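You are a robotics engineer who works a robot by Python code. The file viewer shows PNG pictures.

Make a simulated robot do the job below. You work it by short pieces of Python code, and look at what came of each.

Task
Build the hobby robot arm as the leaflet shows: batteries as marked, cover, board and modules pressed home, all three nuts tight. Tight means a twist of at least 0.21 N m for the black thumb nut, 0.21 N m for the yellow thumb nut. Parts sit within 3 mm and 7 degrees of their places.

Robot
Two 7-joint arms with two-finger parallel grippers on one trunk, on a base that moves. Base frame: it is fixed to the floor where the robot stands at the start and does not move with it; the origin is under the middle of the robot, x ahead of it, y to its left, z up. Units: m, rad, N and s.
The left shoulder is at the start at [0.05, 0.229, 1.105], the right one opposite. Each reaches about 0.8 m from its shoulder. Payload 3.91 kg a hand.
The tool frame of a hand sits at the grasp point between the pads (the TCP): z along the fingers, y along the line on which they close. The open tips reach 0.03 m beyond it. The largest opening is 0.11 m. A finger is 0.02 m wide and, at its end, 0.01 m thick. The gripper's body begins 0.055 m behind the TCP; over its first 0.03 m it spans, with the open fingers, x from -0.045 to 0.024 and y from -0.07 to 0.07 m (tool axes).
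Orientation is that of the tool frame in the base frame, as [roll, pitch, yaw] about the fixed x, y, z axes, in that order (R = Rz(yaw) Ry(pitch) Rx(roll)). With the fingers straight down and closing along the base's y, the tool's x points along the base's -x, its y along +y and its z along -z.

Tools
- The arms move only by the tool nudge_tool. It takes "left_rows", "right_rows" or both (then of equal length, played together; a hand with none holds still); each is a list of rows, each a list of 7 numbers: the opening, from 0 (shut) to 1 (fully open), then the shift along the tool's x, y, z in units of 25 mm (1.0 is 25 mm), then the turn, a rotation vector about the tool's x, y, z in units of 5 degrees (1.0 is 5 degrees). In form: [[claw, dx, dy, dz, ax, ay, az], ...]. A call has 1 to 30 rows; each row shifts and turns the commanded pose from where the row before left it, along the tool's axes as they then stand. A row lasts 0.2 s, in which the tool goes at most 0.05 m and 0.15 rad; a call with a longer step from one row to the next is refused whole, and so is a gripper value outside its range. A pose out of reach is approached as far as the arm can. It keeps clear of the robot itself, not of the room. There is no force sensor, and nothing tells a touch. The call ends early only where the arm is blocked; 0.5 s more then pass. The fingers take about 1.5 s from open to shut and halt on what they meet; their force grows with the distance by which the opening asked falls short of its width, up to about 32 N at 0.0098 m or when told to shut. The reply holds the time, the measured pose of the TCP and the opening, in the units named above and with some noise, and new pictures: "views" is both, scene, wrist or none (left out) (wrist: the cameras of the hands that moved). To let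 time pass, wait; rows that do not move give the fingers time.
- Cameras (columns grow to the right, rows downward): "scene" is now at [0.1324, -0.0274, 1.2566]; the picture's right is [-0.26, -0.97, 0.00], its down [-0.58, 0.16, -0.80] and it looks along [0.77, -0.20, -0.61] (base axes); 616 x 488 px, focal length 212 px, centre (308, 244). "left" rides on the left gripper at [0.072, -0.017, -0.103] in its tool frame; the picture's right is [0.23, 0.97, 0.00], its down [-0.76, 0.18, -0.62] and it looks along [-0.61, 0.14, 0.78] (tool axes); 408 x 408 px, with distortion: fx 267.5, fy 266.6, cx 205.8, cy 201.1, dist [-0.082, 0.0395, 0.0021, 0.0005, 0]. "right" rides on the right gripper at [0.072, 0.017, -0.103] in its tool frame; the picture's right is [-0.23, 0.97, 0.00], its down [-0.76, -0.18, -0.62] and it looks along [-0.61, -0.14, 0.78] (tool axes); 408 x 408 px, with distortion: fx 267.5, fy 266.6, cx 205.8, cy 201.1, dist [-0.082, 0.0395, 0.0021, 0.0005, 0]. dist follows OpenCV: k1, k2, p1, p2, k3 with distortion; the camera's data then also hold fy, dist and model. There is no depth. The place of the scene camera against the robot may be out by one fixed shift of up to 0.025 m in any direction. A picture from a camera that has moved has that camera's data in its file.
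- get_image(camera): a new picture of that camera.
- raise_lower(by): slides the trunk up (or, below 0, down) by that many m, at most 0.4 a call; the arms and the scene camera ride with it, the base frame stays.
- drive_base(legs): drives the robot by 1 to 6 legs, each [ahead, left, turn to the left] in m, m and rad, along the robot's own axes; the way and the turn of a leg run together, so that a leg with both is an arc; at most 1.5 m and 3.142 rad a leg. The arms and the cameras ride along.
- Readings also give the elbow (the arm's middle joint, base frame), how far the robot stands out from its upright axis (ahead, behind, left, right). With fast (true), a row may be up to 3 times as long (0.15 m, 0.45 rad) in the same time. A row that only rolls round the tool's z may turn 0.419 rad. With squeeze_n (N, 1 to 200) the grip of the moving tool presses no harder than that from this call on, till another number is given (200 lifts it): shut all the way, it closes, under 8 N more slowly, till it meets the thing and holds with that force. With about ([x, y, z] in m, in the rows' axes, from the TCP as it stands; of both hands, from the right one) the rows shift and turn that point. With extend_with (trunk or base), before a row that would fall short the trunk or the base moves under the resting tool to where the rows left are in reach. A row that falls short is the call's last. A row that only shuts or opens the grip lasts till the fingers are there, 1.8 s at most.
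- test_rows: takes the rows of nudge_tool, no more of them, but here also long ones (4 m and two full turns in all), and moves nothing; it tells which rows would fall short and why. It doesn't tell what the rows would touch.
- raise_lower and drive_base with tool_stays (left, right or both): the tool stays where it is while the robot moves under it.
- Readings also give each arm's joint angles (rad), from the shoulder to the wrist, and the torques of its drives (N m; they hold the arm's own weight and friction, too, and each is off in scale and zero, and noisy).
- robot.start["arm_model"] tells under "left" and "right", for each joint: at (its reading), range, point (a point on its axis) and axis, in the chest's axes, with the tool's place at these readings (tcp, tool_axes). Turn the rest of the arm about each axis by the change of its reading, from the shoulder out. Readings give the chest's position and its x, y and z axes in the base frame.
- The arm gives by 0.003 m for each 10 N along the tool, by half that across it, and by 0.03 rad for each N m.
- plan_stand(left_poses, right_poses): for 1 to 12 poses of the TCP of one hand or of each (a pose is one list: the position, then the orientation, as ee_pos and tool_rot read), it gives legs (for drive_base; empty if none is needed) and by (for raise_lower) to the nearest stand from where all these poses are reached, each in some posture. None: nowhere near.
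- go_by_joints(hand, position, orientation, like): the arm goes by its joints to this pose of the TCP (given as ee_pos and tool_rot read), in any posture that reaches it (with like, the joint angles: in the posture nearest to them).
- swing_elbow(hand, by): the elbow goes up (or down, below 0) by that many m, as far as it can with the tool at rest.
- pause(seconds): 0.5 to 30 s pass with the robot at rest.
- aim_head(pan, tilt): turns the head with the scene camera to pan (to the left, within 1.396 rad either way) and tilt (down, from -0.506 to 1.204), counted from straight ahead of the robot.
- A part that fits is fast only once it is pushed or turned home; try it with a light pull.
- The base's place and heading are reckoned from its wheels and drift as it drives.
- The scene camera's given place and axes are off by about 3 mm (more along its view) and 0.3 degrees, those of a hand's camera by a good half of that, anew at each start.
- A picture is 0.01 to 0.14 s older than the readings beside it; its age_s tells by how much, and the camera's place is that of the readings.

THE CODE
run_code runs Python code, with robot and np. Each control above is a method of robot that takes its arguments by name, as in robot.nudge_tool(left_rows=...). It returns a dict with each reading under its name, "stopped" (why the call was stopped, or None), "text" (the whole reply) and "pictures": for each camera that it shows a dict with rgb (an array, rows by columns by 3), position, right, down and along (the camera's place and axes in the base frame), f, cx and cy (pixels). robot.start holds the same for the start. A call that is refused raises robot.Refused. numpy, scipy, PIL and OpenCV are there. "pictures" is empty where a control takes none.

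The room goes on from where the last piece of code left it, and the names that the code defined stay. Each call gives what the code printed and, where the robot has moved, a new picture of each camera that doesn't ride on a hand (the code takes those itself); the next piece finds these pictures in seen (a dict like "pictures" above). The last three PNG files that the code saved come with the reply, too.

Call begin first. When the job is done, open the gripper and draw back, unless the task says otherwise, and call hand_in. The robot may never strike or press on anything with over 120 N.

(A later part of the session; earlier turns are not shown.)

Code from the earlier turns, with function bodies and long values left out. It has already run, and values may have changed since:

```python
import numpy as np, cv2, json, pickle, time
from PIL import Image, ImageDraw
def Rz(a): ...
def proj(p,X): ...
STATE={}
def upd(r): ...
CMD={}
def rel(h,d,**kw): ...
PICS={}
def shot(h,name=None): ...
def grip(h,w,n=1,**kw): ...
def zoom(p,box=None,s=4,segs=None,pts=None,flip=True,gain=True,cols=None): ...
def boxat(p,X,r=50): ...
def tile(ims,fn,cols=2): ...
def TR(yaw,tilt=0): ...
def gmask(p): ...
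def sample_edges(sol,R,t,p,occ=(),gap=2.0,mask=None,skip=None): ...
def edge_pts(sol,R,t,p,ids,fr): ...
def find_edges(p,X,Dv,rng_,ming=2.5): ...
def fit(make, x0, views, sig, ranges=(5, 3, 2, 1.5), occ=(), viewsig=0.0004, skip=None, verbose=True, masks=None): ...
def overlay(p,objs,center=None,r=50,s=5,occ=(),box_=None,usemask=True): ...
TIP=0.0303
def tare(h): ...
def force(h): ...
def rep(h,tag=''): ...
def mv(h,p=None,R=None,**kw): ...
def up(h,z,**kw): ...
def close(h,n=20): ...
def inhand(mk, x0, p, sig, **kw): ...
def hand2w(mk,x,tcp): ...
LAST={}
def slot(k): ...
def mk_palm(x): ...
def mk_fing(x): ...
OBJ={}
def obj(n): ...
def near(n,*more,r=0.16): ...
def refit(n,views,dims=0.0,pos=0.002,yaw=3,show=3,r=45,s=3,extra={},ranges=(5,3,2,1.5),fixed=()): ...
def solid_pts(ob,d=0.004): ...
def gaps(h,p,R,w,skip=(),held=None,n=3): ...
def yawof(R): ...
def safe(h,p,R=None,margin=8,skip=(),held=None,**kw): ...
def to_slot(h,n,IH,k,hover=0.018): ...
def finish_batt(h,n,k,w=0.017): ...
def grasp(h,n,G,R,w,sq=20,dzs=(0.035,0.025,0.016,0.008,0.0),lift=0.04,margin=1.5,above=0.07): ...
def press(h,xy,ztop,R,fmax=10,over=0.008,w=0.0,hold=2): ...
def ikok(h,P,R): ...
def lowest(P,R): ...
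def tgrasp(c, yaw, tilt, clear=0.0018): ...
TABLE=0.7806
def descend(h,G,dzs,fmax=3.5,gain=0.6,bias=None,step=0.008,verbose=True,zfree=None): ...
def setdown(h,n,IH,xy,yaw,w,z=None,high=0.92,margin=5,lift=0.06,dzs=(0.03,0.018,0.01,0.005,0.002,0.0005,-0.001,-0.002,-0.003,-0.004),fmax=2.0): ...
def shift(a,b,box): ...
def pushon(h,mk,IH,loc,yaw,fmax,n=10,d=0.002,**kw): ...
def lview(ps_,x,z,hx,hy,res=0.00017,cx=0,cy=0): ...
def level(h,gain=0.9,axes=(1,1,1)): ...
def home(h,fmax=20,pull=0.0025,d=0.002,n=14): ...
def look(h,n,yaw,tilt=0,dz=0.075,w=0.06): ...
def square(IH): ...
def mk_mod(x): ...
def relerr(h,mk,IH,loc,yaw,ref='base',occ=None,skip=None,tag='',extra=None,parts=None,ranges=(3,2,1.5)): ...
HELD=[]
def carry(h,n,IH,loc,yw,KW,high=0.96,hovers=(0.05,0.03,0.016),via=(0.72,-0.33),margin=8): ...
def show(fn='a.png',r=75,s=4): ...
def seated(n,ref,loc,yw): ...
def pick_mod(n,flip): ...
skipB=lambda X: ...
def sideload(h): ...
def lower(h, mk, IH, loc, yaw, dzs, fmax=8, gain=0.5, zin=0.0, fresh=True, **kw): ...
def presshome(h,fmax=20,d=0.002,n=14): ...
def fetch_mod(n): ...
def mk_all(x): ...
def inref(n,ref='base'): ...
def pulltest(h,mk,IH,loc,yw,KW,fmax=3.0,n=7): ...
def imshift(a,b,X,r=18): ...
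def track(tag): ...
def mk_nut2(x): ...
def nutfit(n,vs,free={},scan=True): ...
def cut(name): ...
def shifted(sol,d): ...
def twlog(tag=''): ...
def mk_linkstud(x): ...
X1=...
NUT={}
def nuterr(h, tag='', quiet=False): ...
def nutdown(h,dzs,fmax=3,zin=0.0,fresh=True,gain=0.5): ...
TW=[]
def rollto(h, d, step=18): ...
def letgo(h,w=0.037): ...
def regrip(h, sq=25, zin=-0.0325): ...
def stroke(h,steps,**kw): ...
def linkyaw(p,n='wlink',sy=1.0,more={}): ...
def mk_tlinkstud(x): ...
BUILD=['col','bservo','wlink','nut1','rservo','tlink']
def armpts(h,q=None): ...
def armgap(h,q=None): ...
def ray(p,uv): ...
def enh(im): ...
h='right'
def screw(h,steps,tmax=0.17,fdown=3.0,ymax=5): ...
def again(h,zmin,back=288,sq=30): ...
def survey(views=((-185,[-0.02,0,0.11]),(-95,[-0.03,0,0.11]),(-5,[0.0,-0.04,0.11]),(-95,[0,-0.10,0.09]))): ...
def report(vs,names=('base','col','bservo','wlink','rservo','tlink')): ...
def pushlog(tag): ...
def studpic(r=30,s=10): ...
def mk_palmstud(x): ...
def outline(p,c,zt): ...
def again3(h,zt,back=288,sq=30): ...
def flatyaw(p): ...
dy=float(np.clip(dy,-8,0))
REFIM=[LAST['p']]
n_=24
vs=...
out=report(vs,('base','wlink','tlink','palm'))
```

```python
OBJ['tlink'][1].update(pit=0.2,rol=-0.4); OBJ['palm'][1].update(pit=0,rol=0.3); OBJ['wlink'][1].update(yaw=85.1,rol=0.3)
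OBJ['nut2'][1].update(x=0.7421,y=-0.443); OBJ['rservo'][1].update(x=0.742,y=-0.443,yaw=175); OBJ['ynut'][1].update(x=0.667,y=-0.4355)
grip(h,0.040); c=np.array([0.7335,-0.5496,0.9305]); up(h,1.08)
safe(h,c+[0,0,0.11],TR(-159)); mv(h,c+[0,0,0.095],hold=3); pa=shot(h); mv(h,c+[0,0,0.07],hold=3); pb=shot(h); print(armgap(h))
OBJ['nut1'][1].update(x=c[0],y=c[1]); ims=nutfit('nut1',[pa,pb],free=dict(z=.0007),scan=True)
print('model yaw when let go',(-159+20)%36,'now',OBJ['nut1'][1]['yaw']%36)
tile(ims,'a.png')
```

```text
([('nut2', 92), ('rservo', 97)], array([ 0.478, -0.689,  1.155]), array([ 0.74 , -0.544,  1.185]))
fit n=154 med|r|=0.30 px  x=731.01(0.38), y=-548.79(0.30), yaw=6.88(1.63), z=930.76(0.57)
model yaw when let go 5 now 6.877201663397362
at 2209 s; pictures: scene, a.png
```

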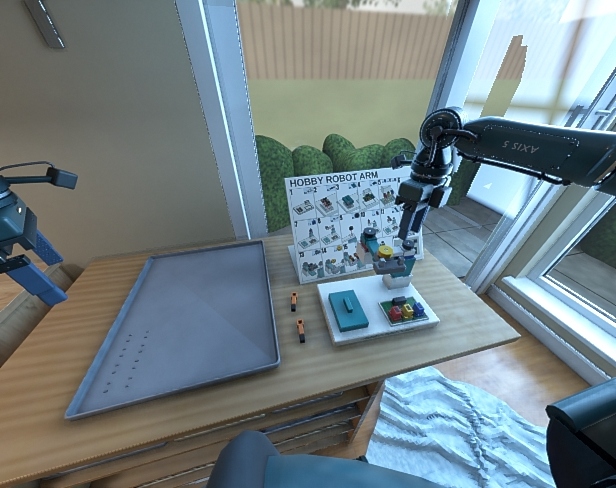

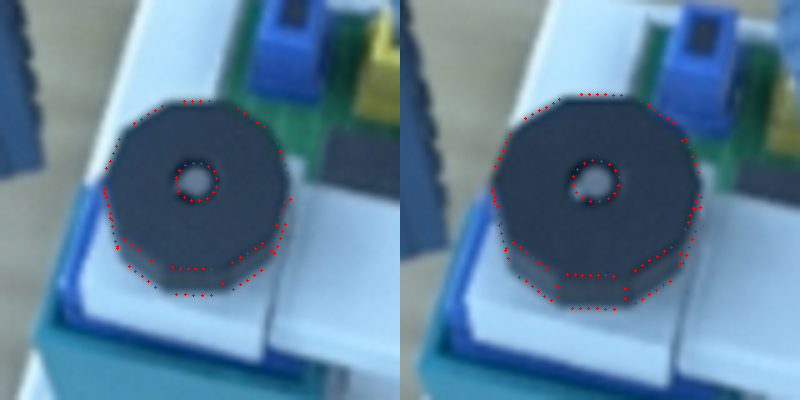

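```python
x=OBJ['nut1'][1]; psi=-159+((x['yaw']-19.5+159+18)%36-18); print(psi)
G=np.array([0.7325,-0.5493,0.9642]); mv(h,G+[0,0,0.03],TR(psi))
pp=descend(h,G,(0.022,0.012,0.005,0.0)); assert not LAST['contact']
NUT.update(mk=mk_linkstud,x=dict(X1,**{k:OBJ['wlink'][1][k] for k in('x','y','z','yaw','pit','rol')}),IH=dict(x,x=0,y=-0.0002,z=0.9305-pp[-1]['tcp'][0][2],yaw=18,pit=0,rol=0),occ=[obj('col'),obj('base'),obj('rservo'),obj('tlink')],sy=0.5,yaw0=85.1)
tare(h); regrip(h,sq=32)
r=screw(h,[2,2,2,2,2,2],tmax=0.45,fdown=0.5,ymax=5)
print('mean of last four',np.mean([t[3] for t in TW[-4:]]))
grip(h,0.040,2); up(h,CMD[h][0][2]+0.04,step=0.01); up(h,1.08)
```

```text
-156.62279833660264
dz=22.0 off [ 3.3  4.8 -5.1] lag 0.0 F [0. 0. 0.]
dz=12.0 off [ 2.   2.7 -1.7] lag 0.3 F [-0.2 -0.1  0.1]
dz=5.0 off [ 0.9  0.6 -1. ] lag -0.1 F [ 0.2 -0.2 -0.7]
dz=0.0 off [ 0.4  0.9 -1.2] lag -0.2 F [-0.4 -0.2  0.6]
nut in hand [ 2.2 -0.   0. ] 19.4
nut in hand [-0.1 -0.2  0. ] 19.8
shut yaw -157 nut-top [ -1.2  -0.4 -12.4] z 963.3 ref -0.4 0.4 -0.65 lag -4.9 rot [-0.1  0.4  0.4] F [ 0.1  0.3 -0.5] t7 0.00 o 26.7
cw 2 yaw -159 nut-top [ -1.4  -0.6 -12.5] z 963.4 ref -0.8 0.7 -1.50 lag -4.8 rot [-0.   0.5  1. ] F [ 0.2  0.2 -0.7] t7 0.32 o 26.7
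cw 2 yaw -161 nut-top [ -1.2  -0.2 -12.9] z 963.0 ref -0.7 -0.4 -0.65 lag -5.2 rot [-0.2  0.5  0.9] F [ 0.1  0.3 -0.5] t7 0.12 o 26.7
cw 2 yaw -163 nut-top [ -1.2  -0.2 -12.8] z 963.0 ref 0.1 0.0 -0.56 lag -5.3 rot [-0.1  0.4  1.3] F [ 0.   0.  -0.8] t7 0.36 o 26.7
cw 2 yaw -165 nut-top [ -1.1  -0.  -12.9] z 962.9 ref -0.1 0.5 -0.33 lag -5.3 rot [-0.1  0.5  1.2] F [-0.2 -0.2  0.1] t7 0.35 o 26.7
cw 2 yaw -167 nut-top [ -1.   -0.2 -12.6] z 963.2 ref -0.2 -0.0 -0.19 lag -5.0 rot [-0.1  0.3  1.1] F [-0.  -0.5 -0.3] t7 0.37 o 26.7
cw 2 yaw -169 nut-top [ -1.1  -0.2 -12.8] z 963.0 ref -0.1 0.1 -0.17 lag -5.2 rot [-0.   0.3  1. ] F [ 0.2 -0.2 -1. ] t7 0.38 o 26.7
mean of last four 0.365
at 2220 s; pictures: scene
```

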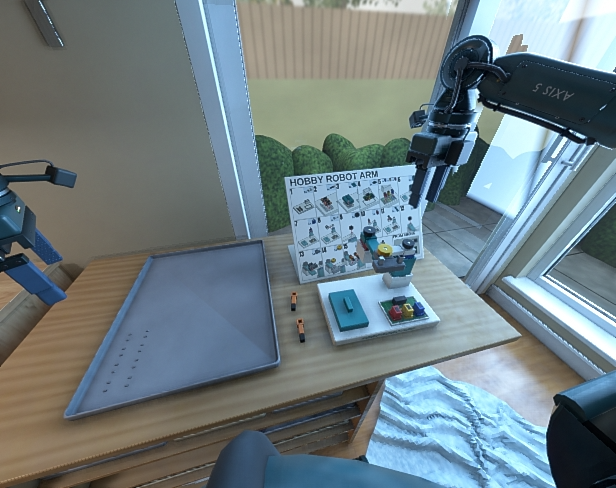

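```python
d=NUT['x']['yaw']-85.1; print('link turned',d)
def turnbuild(d,names=('rservo','tlink','nut2','palm','ynut')):
    c=np.array([OBJ['wlink'][1]['x'],OBJ['wlink'][1]['y'],0])
    for n_ in names:
        x=OBJ[n_][1]; v=c+Rz(d)@(np.array([x['x'],x['y'],0])-c); x.update(x=v[0],y=v[1],yaw=x['yaw']+d)
    OBJ['wlink'][1]['yaw']+=d
turnbuild(-1.8); grip(h,0.07)
vs=survey(views=((-185,[-0.06,0,0.12]),(-95,[-0.06,0,0.12])))
for n_ in('ynut','nut2'): ims=nutfit(n_,vs,scan=True)
x=OBJ['palm'][1]; x.update(x=OBJ['ynut'][1]['x'],y=OBJ['ynut'][1]['y'])
ims=refit('palm',vs,r=80,s=4,show=2,extra=dict(z=.0005),ranges=(6,4,3,2,1.5))
a=np.array([OBJ['nut2'][1]['x'],OBJ['nut2'][1]['y']]); b=np.array([OBJ['ynut'][1]['x'],OBJ['ynut'][1]['y']]); c0=np.array([0.7335,-0.5498])
print('white',np.degrees(np.arctan2(*(a-c0)[::-1])),np.linalg.norm(a-c0),'teal',np.degrees(np.arctan2(*(b-a)[::-1])),np.linalg.norm(b-a))
tile(ims,'a.png')
```

```text
link turned -2.3764886198567865
fit n=150 med|r|=0.26 px  x=667.89(0.31), y=-435.07(0.30), yaw=-6.97(1.59)
fit n=167 med|r|=0.44 px  x=743.43(0.29), y=-443.79(0.30), yaw=11.42(1.68)
palm 2 fit n=330 med|r|=0.36 px  x=668.93(0.34), y=-434.96(0.31), yaw=171.38(0.25), z=969.98(0.40)
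white 84.65050072603398 0.10647564831374624 teal 173.4172290145742 0.0760336696013471
at 2226 s; pictures: scene, a.png
```

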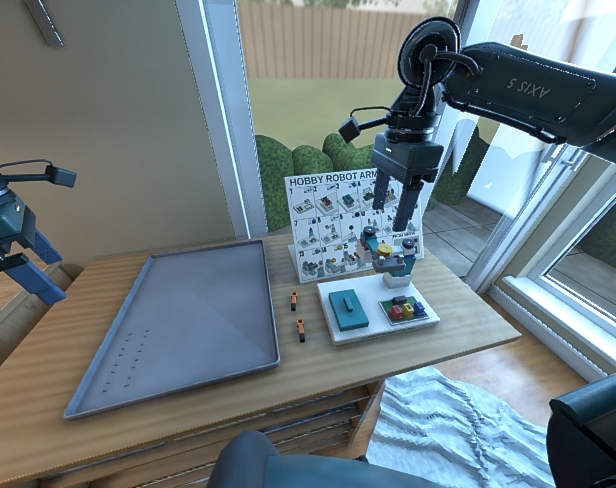

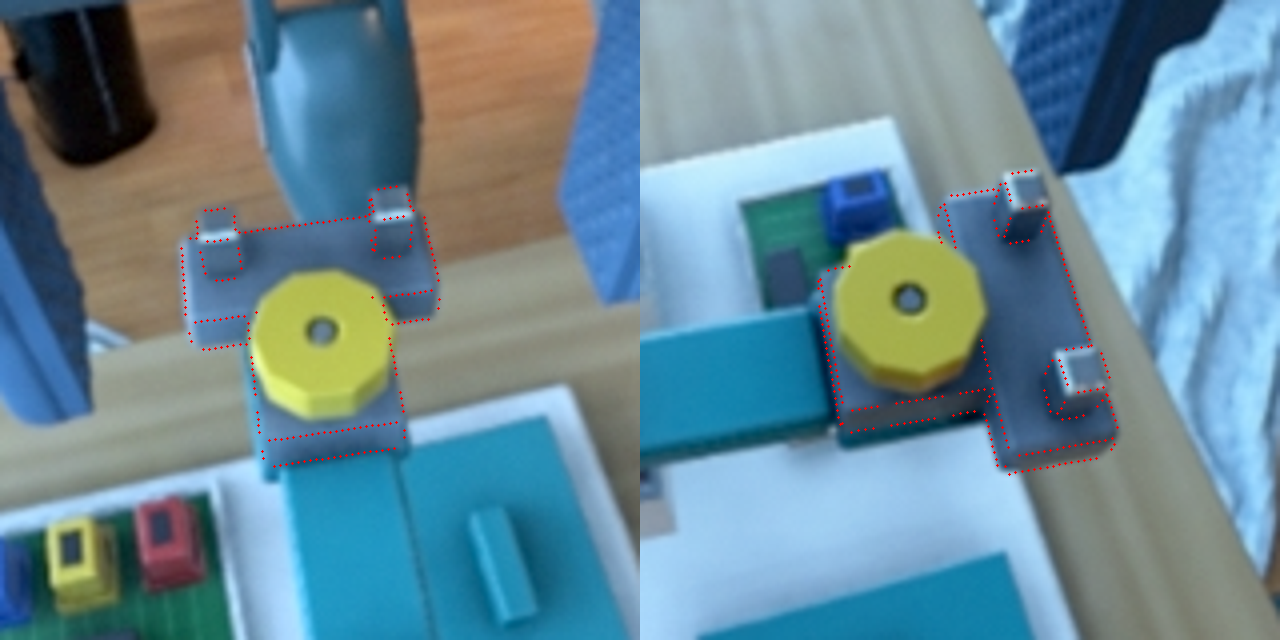

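```python
OBJ['tlink'][1].update(x=0.7433,y=-0.4437,yaw=173.4); OBJ['wlink'][1].update(yaw=84.6); OBJ['rservo'][1].update(x=0.7433,y=-0.4437,yaw=174.5)
x=OBJ['palm'][1]; x.update(x=0.6685,y=-0.435,z=0.9697); R=TR(x['yaw']-360); G=np.array([x['x'],x['y'],x['z']])+Rz(x['yaw'])@[0.0245,0,0.002+TIP]
print(gaps(h,G,R,0.066,n=3)); grip(h,0.066); safe(h,G+[0,0,0.06],R)
pp=descend(h,G,(0.045,0.03,0.018,0.008,0.0)); assert not LAST['contact']
def palmlog(tag):
    p=shot(h); x=OBJ['palm'][1]; B,_=fit(mk_palm,x,[p],dict(x=.001,y=.001,yaw=1.0),viewsig=0,occ=[obj('ynut')],ranges=(4,3,2,1.5),verbose=False); x.update(x=B['x'],y=B['y'],yaw=B['yaw']); OBJ['ynut'][1].update(x=B['x'],y=B['y']); F=force(h); LAST['p']=p
    print(tag,'palm',round(B['x']*1000,1),round(B['y']*1000,1),round(B['yaw'],2),'F',F.round(1),'t7',STATE[h+'_joint torques'][6],'tcp',(p['tcp'][0]*1000).round(1),round(yawof(p['tcp'][1]),2)); return B,F
B,F=palmlog('open'); d=Rz(B['yaw']).T@(np.array([B['x'],B['y'],0])-pp[-1]['tcp'][0]); print(d)
if abs(d[1])>0.0006: mv(h,CMD[h][0]+Rz(B['yaw'])@[0,d[1],0],hold=1)
tare(h); print(close(h,15)); B,F=palmlog('shut')
tile([overlay(LAST['p'],[obj('palm')],r=90,s=4,occ=[obj('ynut')])],'a.png')
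```

```text
[('palm', 6.1), ('tlink', 16.8), ('ynut', 21.8)]
dz=45.0 off [ 3.6  5.1 -6. ] lag 0.0 F [0. 0. 0.]
dz=30.0 off [ 1.9  2.4 -2.4] lag 0.0 F [-0.4 -0.6  0.4]
dz=18.0 off [ 0.5  1.1 -1.7] lag 0.2 F [-1.2  0.9  1.1]
dz=8.0 off [-0.2  1.3 -1.8] lag 0.1 F [-1.1  0.3  0.9]
dz=0.0 off [-1.9  1.2 -2. ] lag -0.1 F [-0.8  0.5 -0.5]
open palm 667.9 -434.0 171.11 F [-0.8  0.5 -0.5] t7 0.0 tcp [ 642.4 -430.1 1000. ] 172.14
[-0.0258 -0.0001 -1.    ]
0.0533
shut palm 668.1 -433.9 170.79 F [-0.3 -0.2  0.6] t7 0.02 tcp [ 643.1 -430.   999.1] 171.79
at 2235 s; pictures: scene, a.png
```

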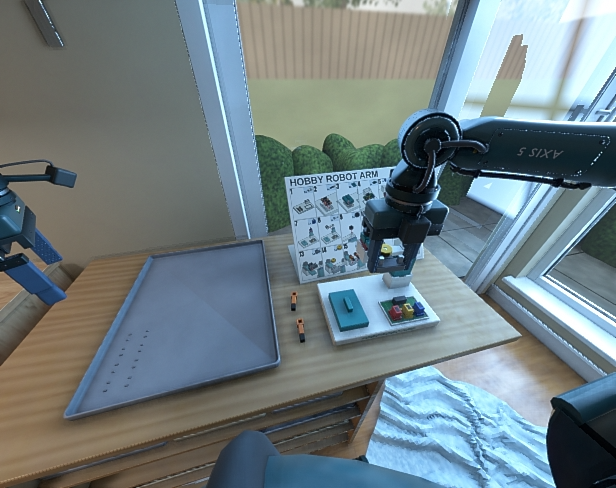

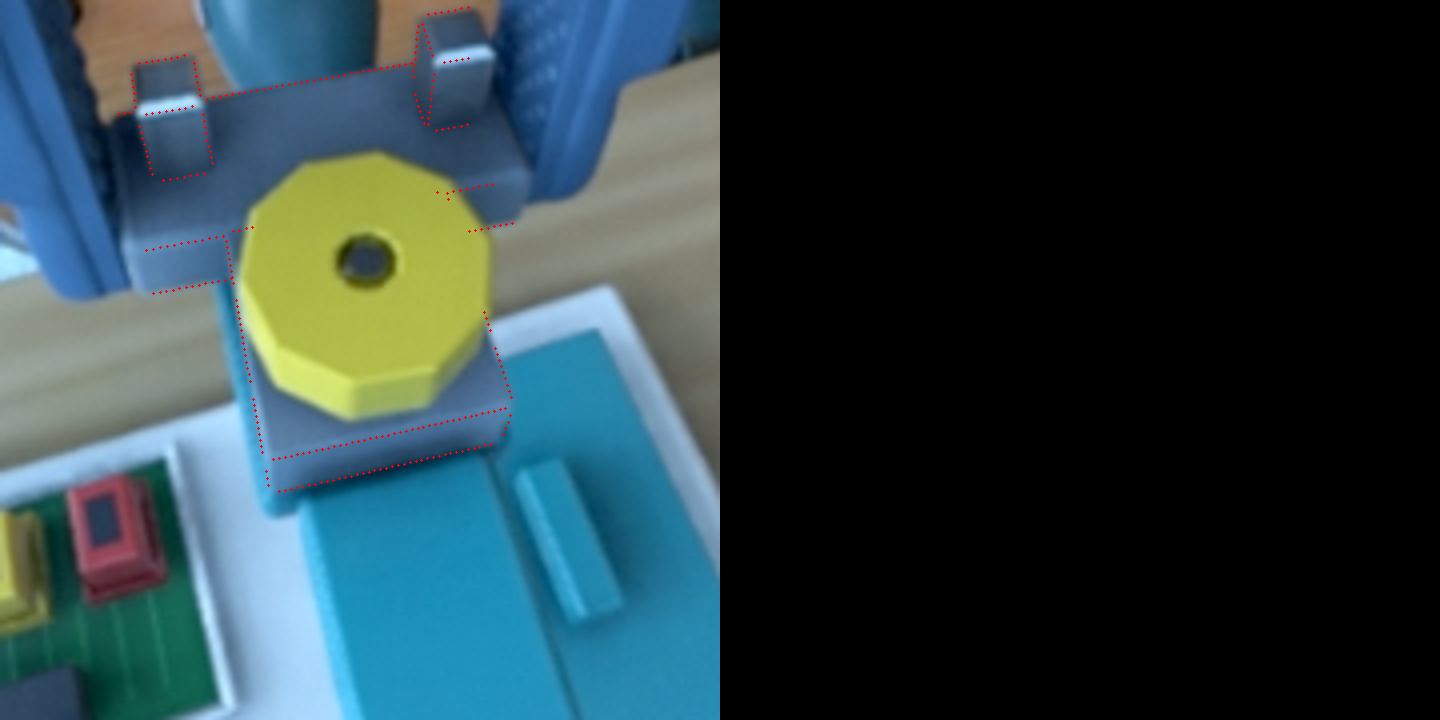

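```python
T=np.array([0.6646,-0.4388]); TY=176.1
for k in range(16):
    x=OBJ['palm'][1]; c=np.array([x['x'],x['y'],0]); d=np.r_[T-c[:2],0]; dy=TY-x['yaw']
    if np.linalg.norm(d)<0.0007 and abs(dy)<0.35: break
    s=min(0.7,0.0009/np.linalg.norm(d),0.75/max(abs(dy),1e-3)); dR=Rz(dy*s); v=c-np.r_[LAST['p']['tcp'][0][:2],0]
    mv(h,CMD[h][0]+d*s+v-dR@v,dR@CMD[h][1],hold=1); B,F=palmlog('step')
    if np.linalg.norm(F)>5 or abs(STATE[h+'_joint torques'][6])>0.4: print('high'); upd(robot.pause(seconds=8))
    upd(robot.pause(seconds=3))
B,F=palmlog('end')
```

```text
step palm 667.0 -434.6 169.89 F [-0.8 -0.1  1.6] t7 -0.03 tcp [ 641.7 -432.2 1000.2] 172.61
step palm 666.5 -435.2 171.94 F [0.4 1.3 2.4] t7 -0.13 tcp [ 642.  -432.1 1000.8] 173.17
step palm 666.3 -435.5 172.59 F [0.6 0.7 0.7] t7 -0.2 tcp [ 641.8 -432.5 1000.9] 173.69
step palm 666.2 -436.0 173.52 F [0.5 0.2 1.3] t7 -0.25 tcp [ 641.6 -433.3 1000.4] 174.57
step palm 666.5 -436.4 174.21 F [0.8 0.3 0.3] t7 -0.02 tcp [ 641.9 -434.1 1000.7] 175.28
step palm 666.6 -438.2 174.8 F [-0.1 -0.7  1. ] t7 -0.05 tcp [ 641.8 -436.9 1000.3] 175.8
step palm 666.0 -438.2 175.22 F [ 0.1 -1.2  0.8] t7 -0.07 tcp [ 641.4 -436.5 1000.6] 176.28
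step palm 665.7 -438.0 175.94 F [0.4 0.6 0.9] t7 -0.19 tcp [ 640.6 -436.4  999.2] 176.99
step palm 664.8 -438.8 176.19 F [-0.2 -0.3  1.8] t7 -0.04 tcp [ 640.2 -437.6 1000.9] 177.32
end palm 664.7 -438.9 176.31 F [ 0.4 -0.7  0.9] t7 0.03 tcp [ 640.1 -437.6 1000.9] 177.31
at 2268 s; pictures: scene
```

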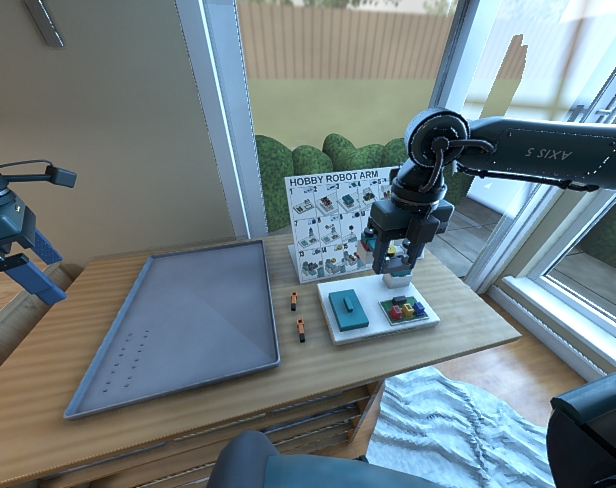

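```python
rel(h,[0,0,-0.001],quiet=True,hold=1); grip(h,0.066,2); up(h,CMD[h][0][2]+0.05,step=0.01); grip(h,0.08)
OBJ['tlink'][1].update(x=0.7403,y=-0.4446,yaw=176.3); OBJ['wlink'][1].update(yaw=86.3); OBJ['rservo'][1].update(x=0.7403,y=-0.4446,yaw=176.3); OBJ['nut2'][1].update(x=0.7403,y=-0.4446)
vs=survey(views=((-185,[-0.06,0,0.12]),(-95,[-0.06,0,0.12]),(-5,[-0.06,0.0,0.12]),(-5,[0,-0.05,0.11]),(-95,[0,-0.08,0.10])))
for n_ in('ynut','nut2','nut1'): ims=nutfit(n_,vs,free=dict(z=.001),scan=True)
out=report(vs,('base','wlink','rservo','palm'))
a=np.array([OBJ['nut2'][1]['x'],OBJ['nut2'][1]['y']]); b=np.array([OBJ['ynut'][1]['x'],OBJ['ynut'][1]['y']]); c0=np.array([OBJ['nut1'][1]['x'],OBJ['nut1'][1]['y']])
print('white',np.degrees(np.arctan2(*(a-c0)[::-1])),np.linalg.norm(a-c0),'teal',np.degrees(np.arctan2(*(b-a)[::-1])),np.linalg.norm(b-a))
tile(out['palm'][:3]+out['wlink'][1:4],'a.png',3)
```

```text
Traceback (most recent call last):
  File "code225", line 4, in <module>
    for n_ in('ynut','nut2','nut1'): ims=nutfit(n_,vs,free=dict(z=.001),scan=True)
                                         ~~~~~~^^^^^^^^^^^^^^^^^^^^^^^^^^^^^^^^^^^
  File "code116", line 19, in nutfit
    sol,R,t=mk_nut2(x); ids,fr=sample_edges(sol,R,t,v); X,Dv=edge_pts(sol,R,t,v,ids,fr); uv,nr,w=find_edges(v,X,Dv,1.5); sc+=(w*np.exp(-(((proj(v,X)-uv)*nr).sum(1)/0.4)**2)).sum()
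                                                                                                 ~~~~~~~~~~^^^^^^^^^^^^
TypeError: 'NoneType' object is not subscriptable
at 2285 s; pictures: scene
```

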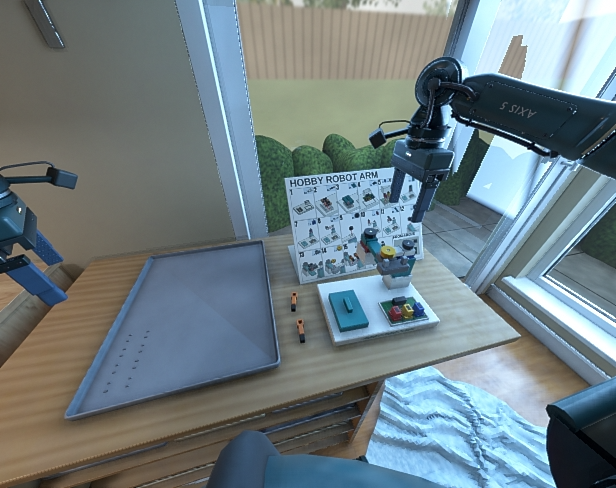

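```python
def seen_in(vs,n):
    o=[]
    for v in vs:
        ids,fr=sample_edges(*obj(n),v)
        if len(ids)>35: o.append(v)
    return o
for n_ in('ynut','nut2','nut1'): w_=seen_in(vs,n_); print(n_,len(w_),end=' '); ims=nutfit(n_,w_,free=dict(z=.001),scan=True)
out=report(vs,('base','wlink','rservo','palm'))
a=np.array([OBJ['nut2'][1]['x'],OBJ['nut2'][1]['y']]); b=np.array([OBJ['ynut'][1]['x'],OBJ['ynut'][1]['y']]); c0=np.array([OBJ['nut1'][1]['x'],OBJ['nut1'][1]['y']])
print('white',np.degrees(np.arctan2(*(a-c0)[::-1])),np.linalg.norm(a-c0),'teal',np.degrees(np.arctan2(*(b-a)[::-1])),np.linalg.norm(b-a))
tile(out['palm'][:3]+out['wlink'][1:4],'a.png',3)
```

```text
ynut 4 fit n=344 med|r|=0.23 px  x=664.60(0.23), y=-439.14(0.21), yaw=-6.83(0.80), z=985.37(0.44)
nut2 5 fit n=384 med|r|=0.39 px  x=739.83(0.20), y=-443.14(0.20), yaw=14.97(1.18), z=980.21(0.44)
nut1 3 fit n=153 med|r|=0.37 px  x=733.14(0.28), y=-549.24(0.41), yaw=30.98(2.38), z=931.56(0.70)
base 5 fit n=2141 med|r|=0.34 px  x=694.46(0.19), y=-463.06(0.19), yaw=-3.65(0.05)
wlink 5 fit n=747 med|r|=0.27 px  x=733.15(0.22), y=-549.39(0.23), yaw=85.34(0.11), z=915.44(0.33), pit=1.36(0.23), rol=1.49(0.45)
rservo 5 fit n=149 med|r|=0.16 px  x=739.64(0.49), y=-443.55(0.57), yaw=175.75(0.85), z=921.66(0.39), pit=0.05(0.40), rol=0.36(0.47)
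palm 5 fit n=685 med|r|=0.31 px  x=664.88(0.24), y=-439.19(0.22), yaw=176.65(0.17), z=969.37(0.32), pit=-0.97(0.32), rol=0.66(0.33)
white 86.38946908245532 0.10630119158486027 teal 176.95286390191927 0.07533618896186123
at 2285 s; pictures: a.png
```

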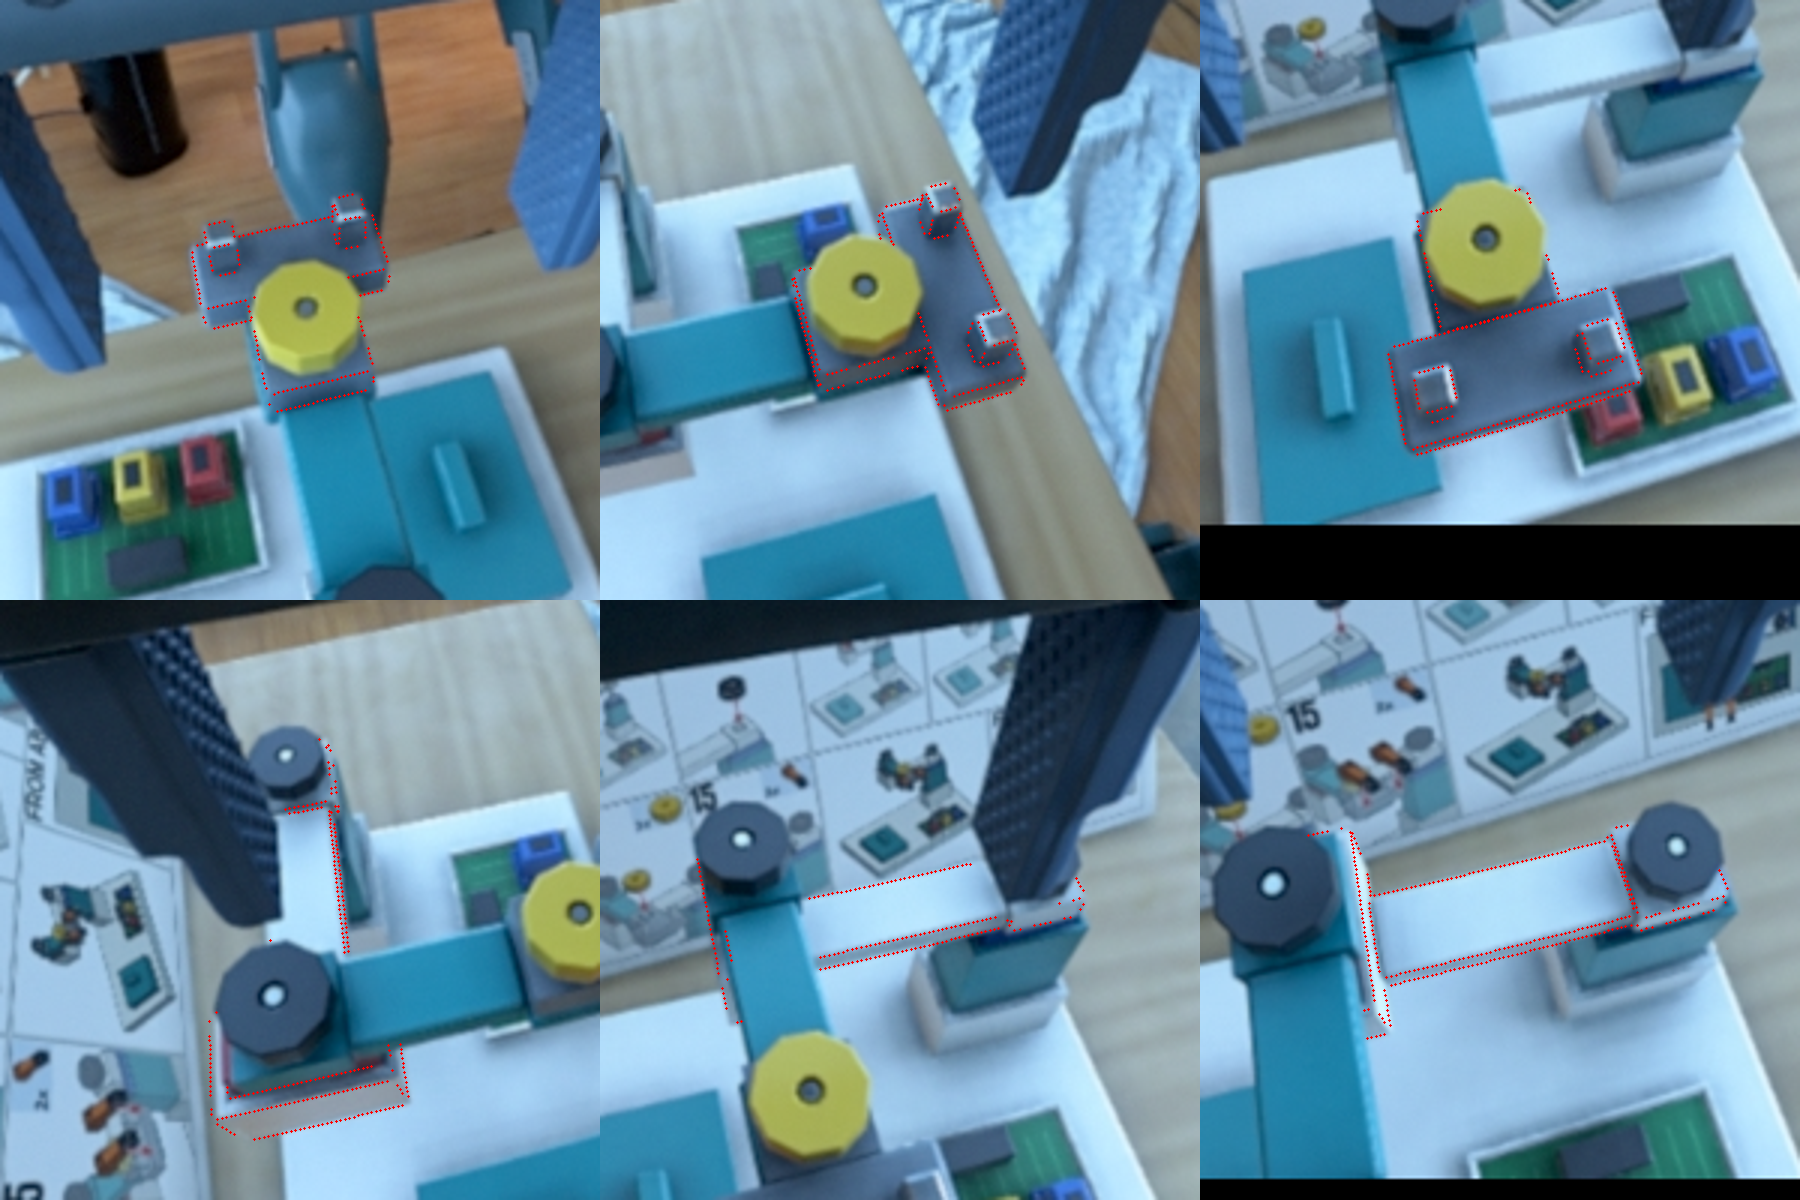

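```python
OBJ['palm'][1].update(pit=-0.3,rol=0.5); OBJ['wlink'][1].update(yaw=86.0,pit=0.7,rol=0.3); OBJ['ynut'][1].update(z=0.9843)
x=OBJ['fing1'][1]; c=np.array([x['x'],x['y'],TABLE]); R=TR(x['yaw']-360)
up(h,1.10); grip(h,0.028); safe(h,[0.68,-0.27,1.08],R); print(armgap(h))
safe(h,c+[0,0,0.19],R); print(armgap(h))
upd(robot.swing_elbow(hand='right',by=0.05)); print(armgap(h))
safe(h,c+[-0.012,0,0.105],R,hold=3); pa=shot(h); print(armgap(h)); mv(h,c+[0,0,0.075],hold=3); pb=shot(h); print(armgap(h))
tile(refit('fing1',[pa,pb],r=55,s=5,show=2,dims=0.0004),'a.png')
```

```text
([('palm', 186), ('ynut', 193)], array([ 0.571, -0.543,  1.245]), array([ 0.684, -0.265,  1.263]))
([('palm', 124), ('ynut', 128)], array([ 0.592, -0.542,  1.199]), array([ 0.695, -0.264,  1.151]))
([('palm', 124), ('ynut', 128)], array([ 0.579, -0.526,  1.243]), array([ 0.694, -0.264,  1.152]))
([('palm', 80), ('ynut', 87)], array([ 0.599, -0.518,  1.206]), array([ 0.682, -0.265,  1.066]))
([('palm', 63), ('ynut', 68)], array([ 0.608, -0.507,  1.191]), array([ 0.695, -0.264,  1.037]))
fing1 2 fit n=232 med|r|=0.17 px  x=689.28(0.33), y=-269.22(0.30), yaw=174.67(0.28), hub=15.47(0.20), hole=8.56(0.22), hh=12.49(0.31), t0=30.19(0.23), t1=45.58(0.29), bw=10.03(0.20), bh=12.36(0.34), tw=11.69(0.25), th=12.11(0.31)
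at 2298 s; pictures: scene, a.png
```

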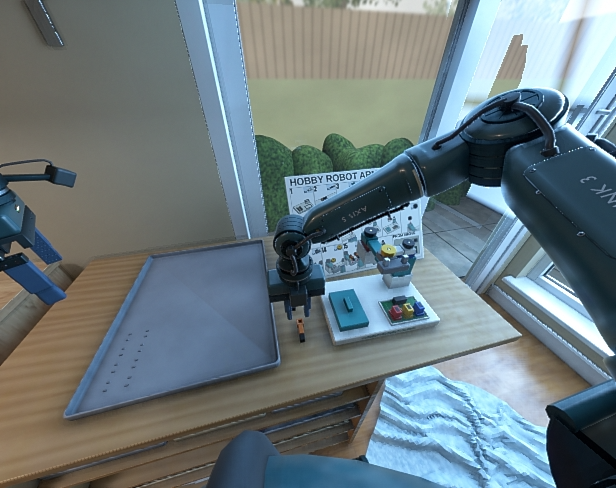

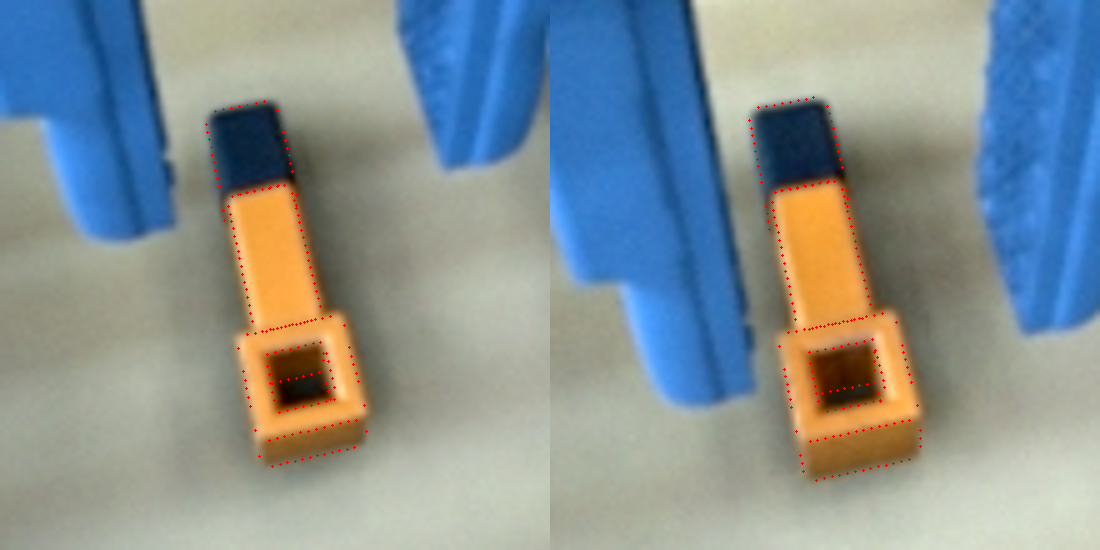

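```python
x=OBJ['fing1'][1]; OBJ['fing2'][1].update({k:x[k] for k in ('hub','hole','hh','t0','t1','bw','bh','tw','th')})
def pickfing(n):
    x=OBJ[n][1]; R=TR(x['yaw']-360); hub=np.array([x['x'],x['y'],TABLE]); G=hub+Rz(x['yaw'])@[0.002,0,0.0042+TIP]
    IH=grasp(h,n,G,R,0.027,sq=25,above=0.04,lift=0.0,dzs=(0.03,0.02,0.012,0.005,0.0)); print(armgap(h))
    up(h,0.85,step=0.01); p=rep(h); up(h,0.92); p2=rep(h)
    m=gmask(p).copy()
    I2,q=inhand(mk_fing,IH,[p,p2],dict(x=.001,y=.001,z=.001,yaw=1,pit=1.5,rol=1))
    I3,q=inhand(mk_fing,square(IH),[p,p2],dict(x=.001,z=.0004))
    tile([overlay(q,[mk_fing(I2)],r=45,s=6,usemask=False),overlay(q,[mk_fing(I3)],r=45,s=6,usemask=False)],'a.png'); return I2,I3
IHf2,IHf3=pickfing('fing1')
```

```text
gaps [('floor', 1.1), ('fing1', 5.8), ('tray', 28.2), ('fing2', 32.6)]
dz=30.0 off [ 2.8  4.8 -7.9] lag 0.0 F [0. 0. 0.]
dz=20.0 off [ 0.1  1.7 -5.6] lag -1.7 F [-1.2 -0.2  1.2]
dz=12.0 off [ 0.9 -0.1 -3.9] lag 0.9 F [-0.6  0.4 -0.6]
dz=5.0 off [-0.4  2.1 -4.5] lag -0.6 F [-0.7  0.5  0.9]
dz=0.0 off [-1.3  1.2 -5.1] lag -0.9 F [-0.7  0.   0.6]
closed 0.0144
expected in hand [ -3.7   0.9 -29.5] [-0.5  0.5 -0.4]
([('palm', 37), ('ynut', 44)], array([ 0.614, -0.503,  1.171]), array([ 0.689, -0.267,  1.001]))
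 right tcp [ 687.5 -269.5  842.1] err [ 2.4  3.6 -7.9] rot [-0.42  0.51  0.44] open 14.4 F [-1.   0.1  0.2]
 right tcp [ 687.6 -268.2  910.5] err [ 2.5  4.8 -9.5] rot [-0.38  0.55  0.37] open 14.4 F [-1.1 -0.4  1.3]
fit n=155 med|r|=0.22 px  x=-3.39(0.38), y=0.08(0.25), z=-29.95(0.61), yaw=0.02(0.41), pit=0.57(0.52), rol=-0.32(0.88)
fit n=151 med|r|=0.34 px  x=-3.36(0.19), z=-29.99(0.30)
at 2305 s; pictures: scene, a.png
```

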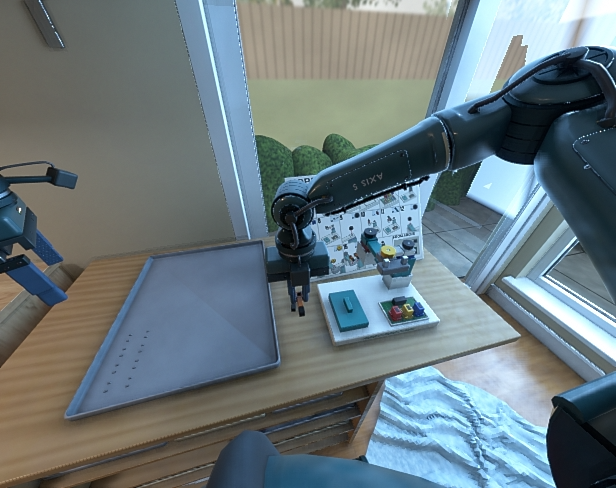

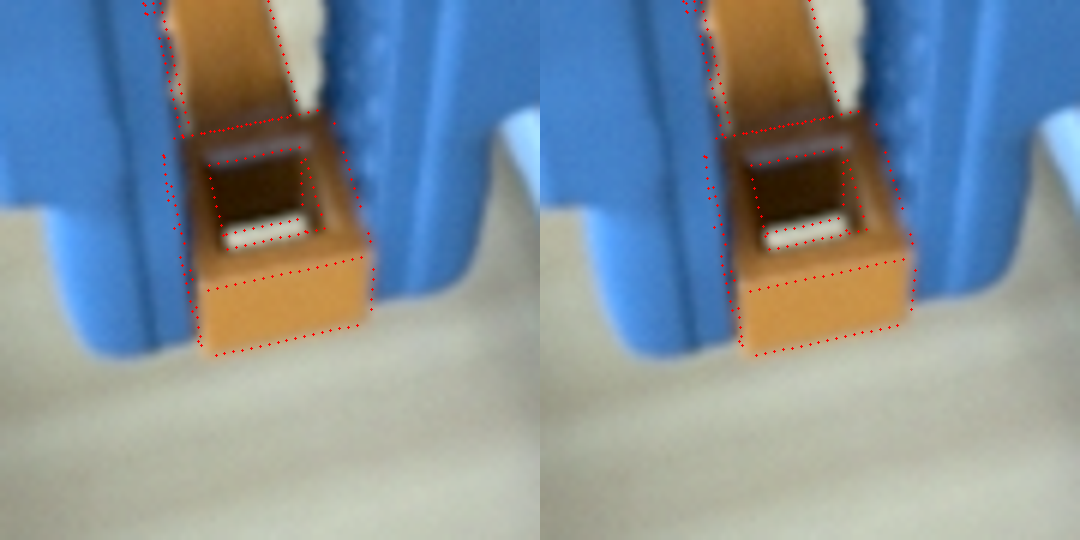

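```python
CMD[h]=(CMD[h][0]+[0.001,0.003,-0.006],CMD[h][1]); rep(h)
def crop(p,cx,cy,r,s): return Image.fromarray(p['rgb']).crop((int(cx-r),int(cy-r),int(cx+r),int(cy+r))).rotate(180).resize((2*r*s,2*r*s),Image.LANCZOS)
ims=[crop(PICS['bot1'],(1015-612)/1.5,140/1.5,35,8),crop(PICS['bot1'],(975-612)/1.5,227/1.5,20,14),crop(PICS['bot2'],(1518-1224)/1.5,110/1.5,25,11),crop(PICS['bot0'],137/1.5,198/1.5,30,9),crop(PICS['bot1'],(838-612)/1.5,225/1.5,35,8)]
tile(ims,'a.png',3)
```

```text
right tcp [ 687.6 -268.2  910.5] err [ 1.5  1.8 -3.5] rot [-0.38  0.55  0.37] open 14.4 F [-1.1 -0.4  1.3]
at 2305 s; pictures: a.png
```

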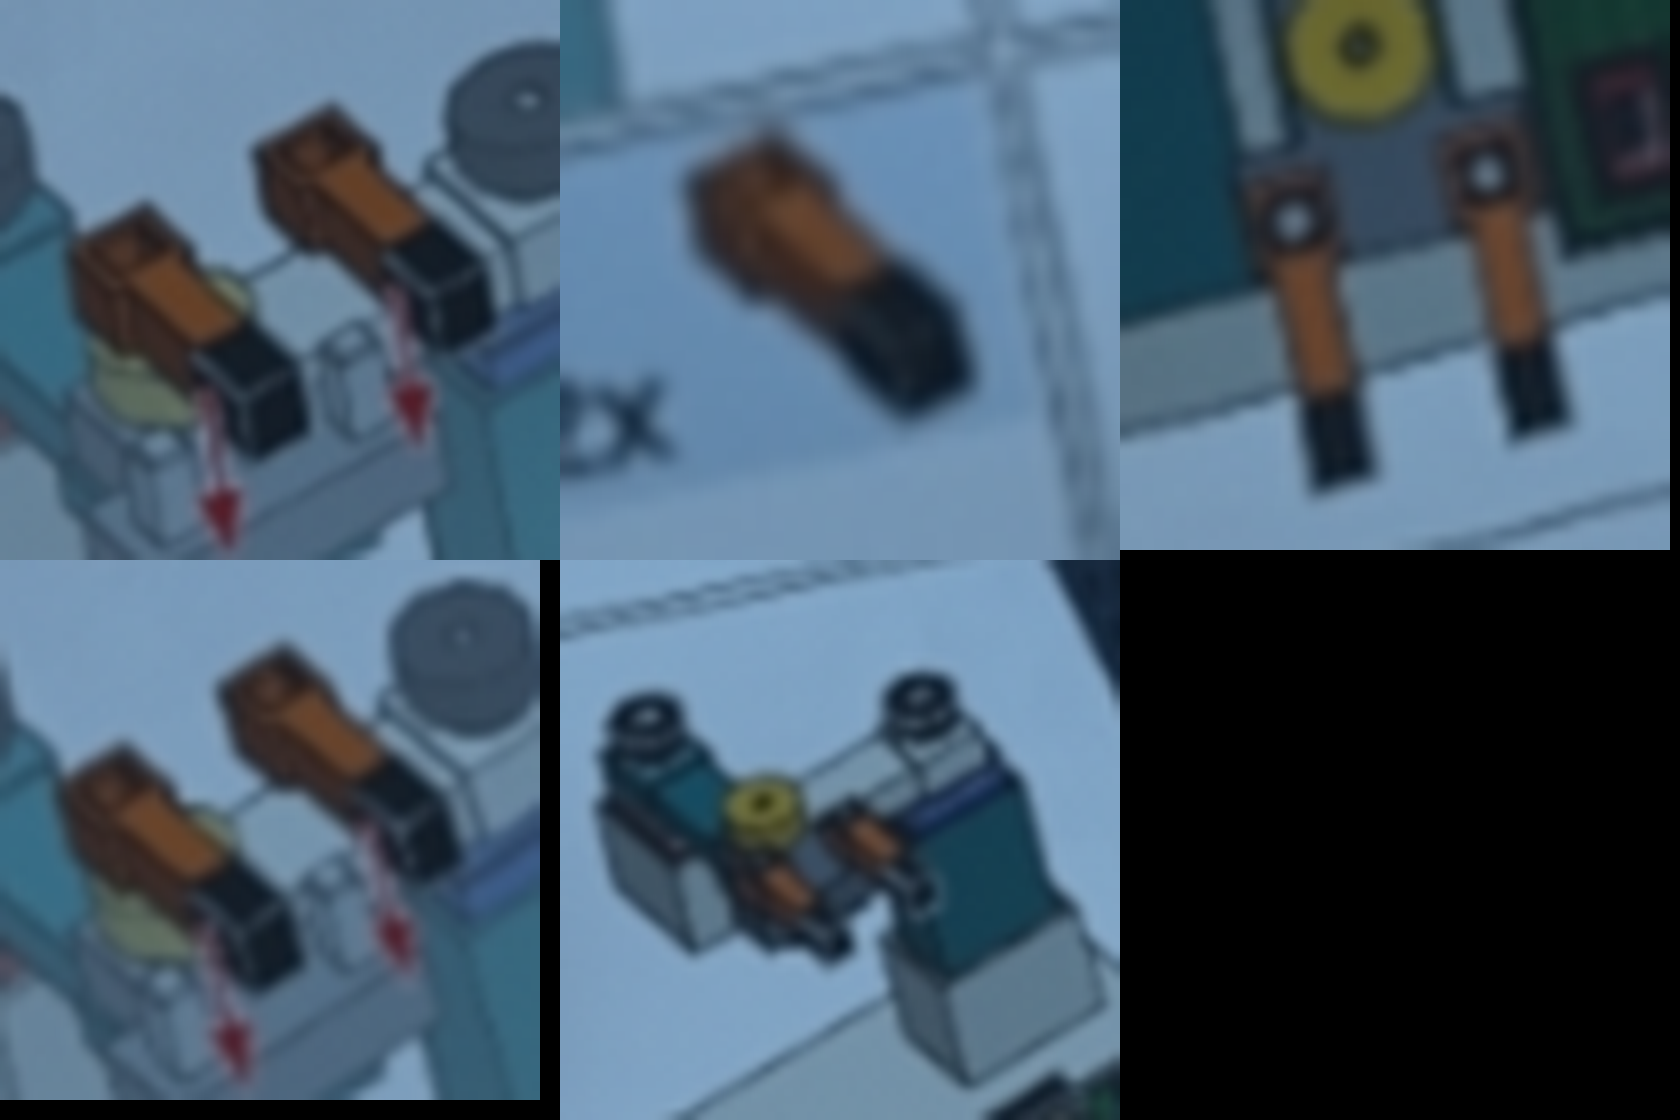

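```python
IHf=dict(IHf3,x=-0.0034,y=0.0,z=-0.0299)
x=OBJ['palm'][1]; xp,_=fit(mk_palm,x,vs,dict(x=.0005,y=.0005,yaw=.3,gx=.0005,gy=.0005,g=.0004,gh=.0007,ch=.0004,c1=.0005,cw=.0005),occ=near('palm'),ranges=(3,2,1.5)); OBJ['palm']=(mk_palm,xp)
KW=dict(ref='palm',occ=[obj('ynut')]); loc=(xp['gx'],xp['gy'],xp['ch'])
up(h,1.09)
carry(h,'fing1',IHf,loc,0,KW,high=1.09,hovers=(0.06,0.045,0.035),via=None)
print(armgap(h)); show(r=70,s=5)
```

```text
fit n=698 med|r|=0.28 px  x=664.91(0.21), y=-439.21(0.20), yaw=176.57(0.13), gx=27.13(0.15), gy=18.03(0.11), g=7.79(0.14), gh=27.87(0.30), ch=12.25(0.24), c1=35.21(0.13), cw=53.88(0.20)
target [ 0.6336 -0.455   1.0118] 176.6 [('palm', -0.4), ('ynut', 6.6), ('tlink', 12.1), ('rservo', 77.5)]
 part-target [ 4.52  1.59 58.27] deg [-0.31  0.63  0.5 ] | ref d -0.9 -0.0 0.1 0.03 | tcp-cmd [ 4.   1.4 -1.6] F [ 1.4  2.1 -4.2]
 part-target [ 1.37  1.34 43.95] deg [-0.42  0.62  0.5 ] | ref d -0.3 0.6 0.0 -0.01 | tcp-cmd [ 3.8  2.7 -1.9] F [ 1.3  2.3 -4.2]
 part-target [ 1.1  -0.06 34.43] deg [-0.38  0.55  0.47] | ref d -0.4 -0.1 -0.1 0.02 | tcp-cmd [ 4.   1.3 -2. ] F [ 1.7  2.6 -5.1]
 part-target [ 1.1   0.06 34.48] deg [ 0.02 -0.07  0.05] | ref d -1.0 0.5 -0.1 0.03 | tcp-cmd [ 3.4  1.9 -2. ] F [ 1.3  2.1 -4. ]
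([('palm', 104), ('ynut', 108)], array([ 0.444, -0.685,  1.218]), array([ 0.635, -0.453,  1.237]))
at 2311 s; pictures: scene, a.png
```

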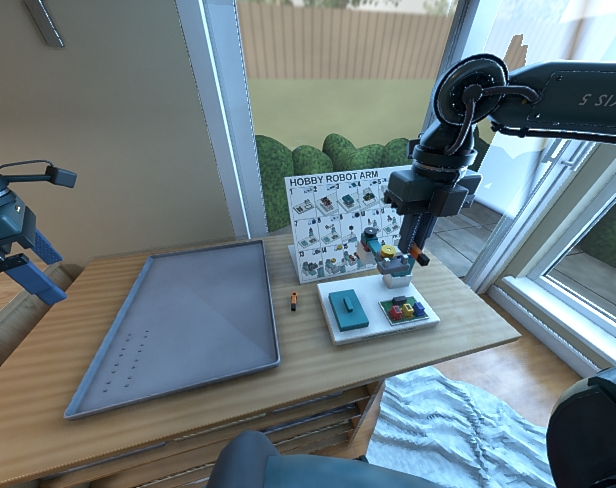

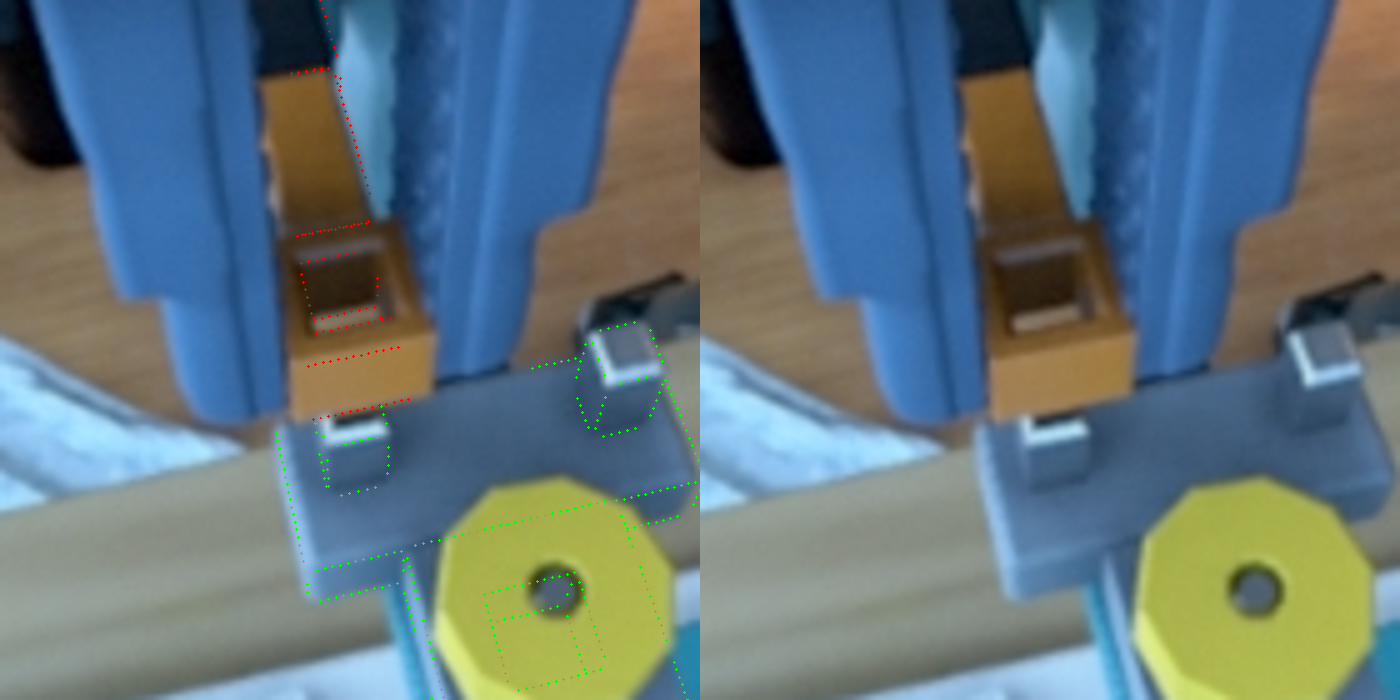

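```python
loc=(xp['gx']+0.0002,xp['gy'],xp['ch'])
e=lower(h,mk_fing,IHf,loc,0,[0.028,0.023,0.0195,0.0175,0.016,0.0145,0.013,0.0115,0.010],fmax=1.6,zin=0.0145,**KW)
show(r=60,s=5)
```

```text
part-target [ 1.29  0.05 34.47] deg [ 0.02 -0.07  0.04] | ref d -1.0 0.5 -0.1 0.03 | tcp-cmd [ 3.4  1.9 -2. ] F [ 1.3  2.1 -4. ]
dz=28.0 part-target [-0.2  -0.17 28.69] deg [-0.   -0.01  0.02] | ref d -0.6 0.7 0.2 0.03 | tcp-cmd [ 2.9  2.  -1. ] F [-0.   0.5 -0.2]
dz=23.0 part-target [-0.21 -0.58 23.07] deg [ 0.06 -0.03 -0.01] | ref d -0.3 0.7 0.0 0.04 | tcp-cmd [ 3.2  1.6 -1.8] F [ 0.4  0.6 -0.6]
dz=19.5 part-target [-0.01 -0.7  19.9 ] deg [-0.   -0.09 -0.03] | ref d -0.9 0.5 0.2 0.05 | tcp-cmd [ 2.7  1.  -1.3] F [-0.2  0.6 -1.1]
dz=17.5 part-target [-0.69  0.26 18.06] deg [ 0.02 -0.07 -0.  ] | ref d -0.9 -0.3 0.2 0.02 | tcp-cmd [ 2.2  0.8 -1.2] F [-0.2  0.8 -0.7]
dz=16.0 part-target [-1.36  0.15 17.44] deg [ 0.03 -0.05 -0.01] | ref d 0.5 0.0 0.0 0.02 | tcp-cmd [ 2.5  1.2 -0.4] F [ 0.1  0.2 -0.9]
dz=14.5 part-target [ 0.29  0.75 14.41] deg [0.06 0.02 0.08] | ref d -0.3 0.6 0.1 -0.01 | tcp-cmd [ 2.8  2.2 -1.8] F [ 0.4  0.4 -1.2]
dz=13.0 part-target [ 0.63  0.12 13.22] deg [ 0.02 -0.01 -0.  ] | ref d -0.2 0.2 -0.1 0.02 | tcp-cmd [ 3.1  1.2 -1.7] F [ 0.1  0.5 -1.7]
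dz=11.5 part-target [ 0.55  0.1  11.92] deg [ 0.01 -0.03  0.01] | ref d -0.1 0.3 -0.1 0.03 | tcp-cmd [ 3.2  1.3 -1.6] F [ 0.2  0.3 -1.6]
dz=10.0 part-target [ 0.58  0.02 10.06] deg [ 0.02 -0.   -0.  ] | ref d -1.0 0.2 0.1 0.03 | tcp-cmd [ 2.3  1.1 -1.7] F [ 0.1  0.6 -1.4]
at 2317 s; pictures: scene, a.png
```

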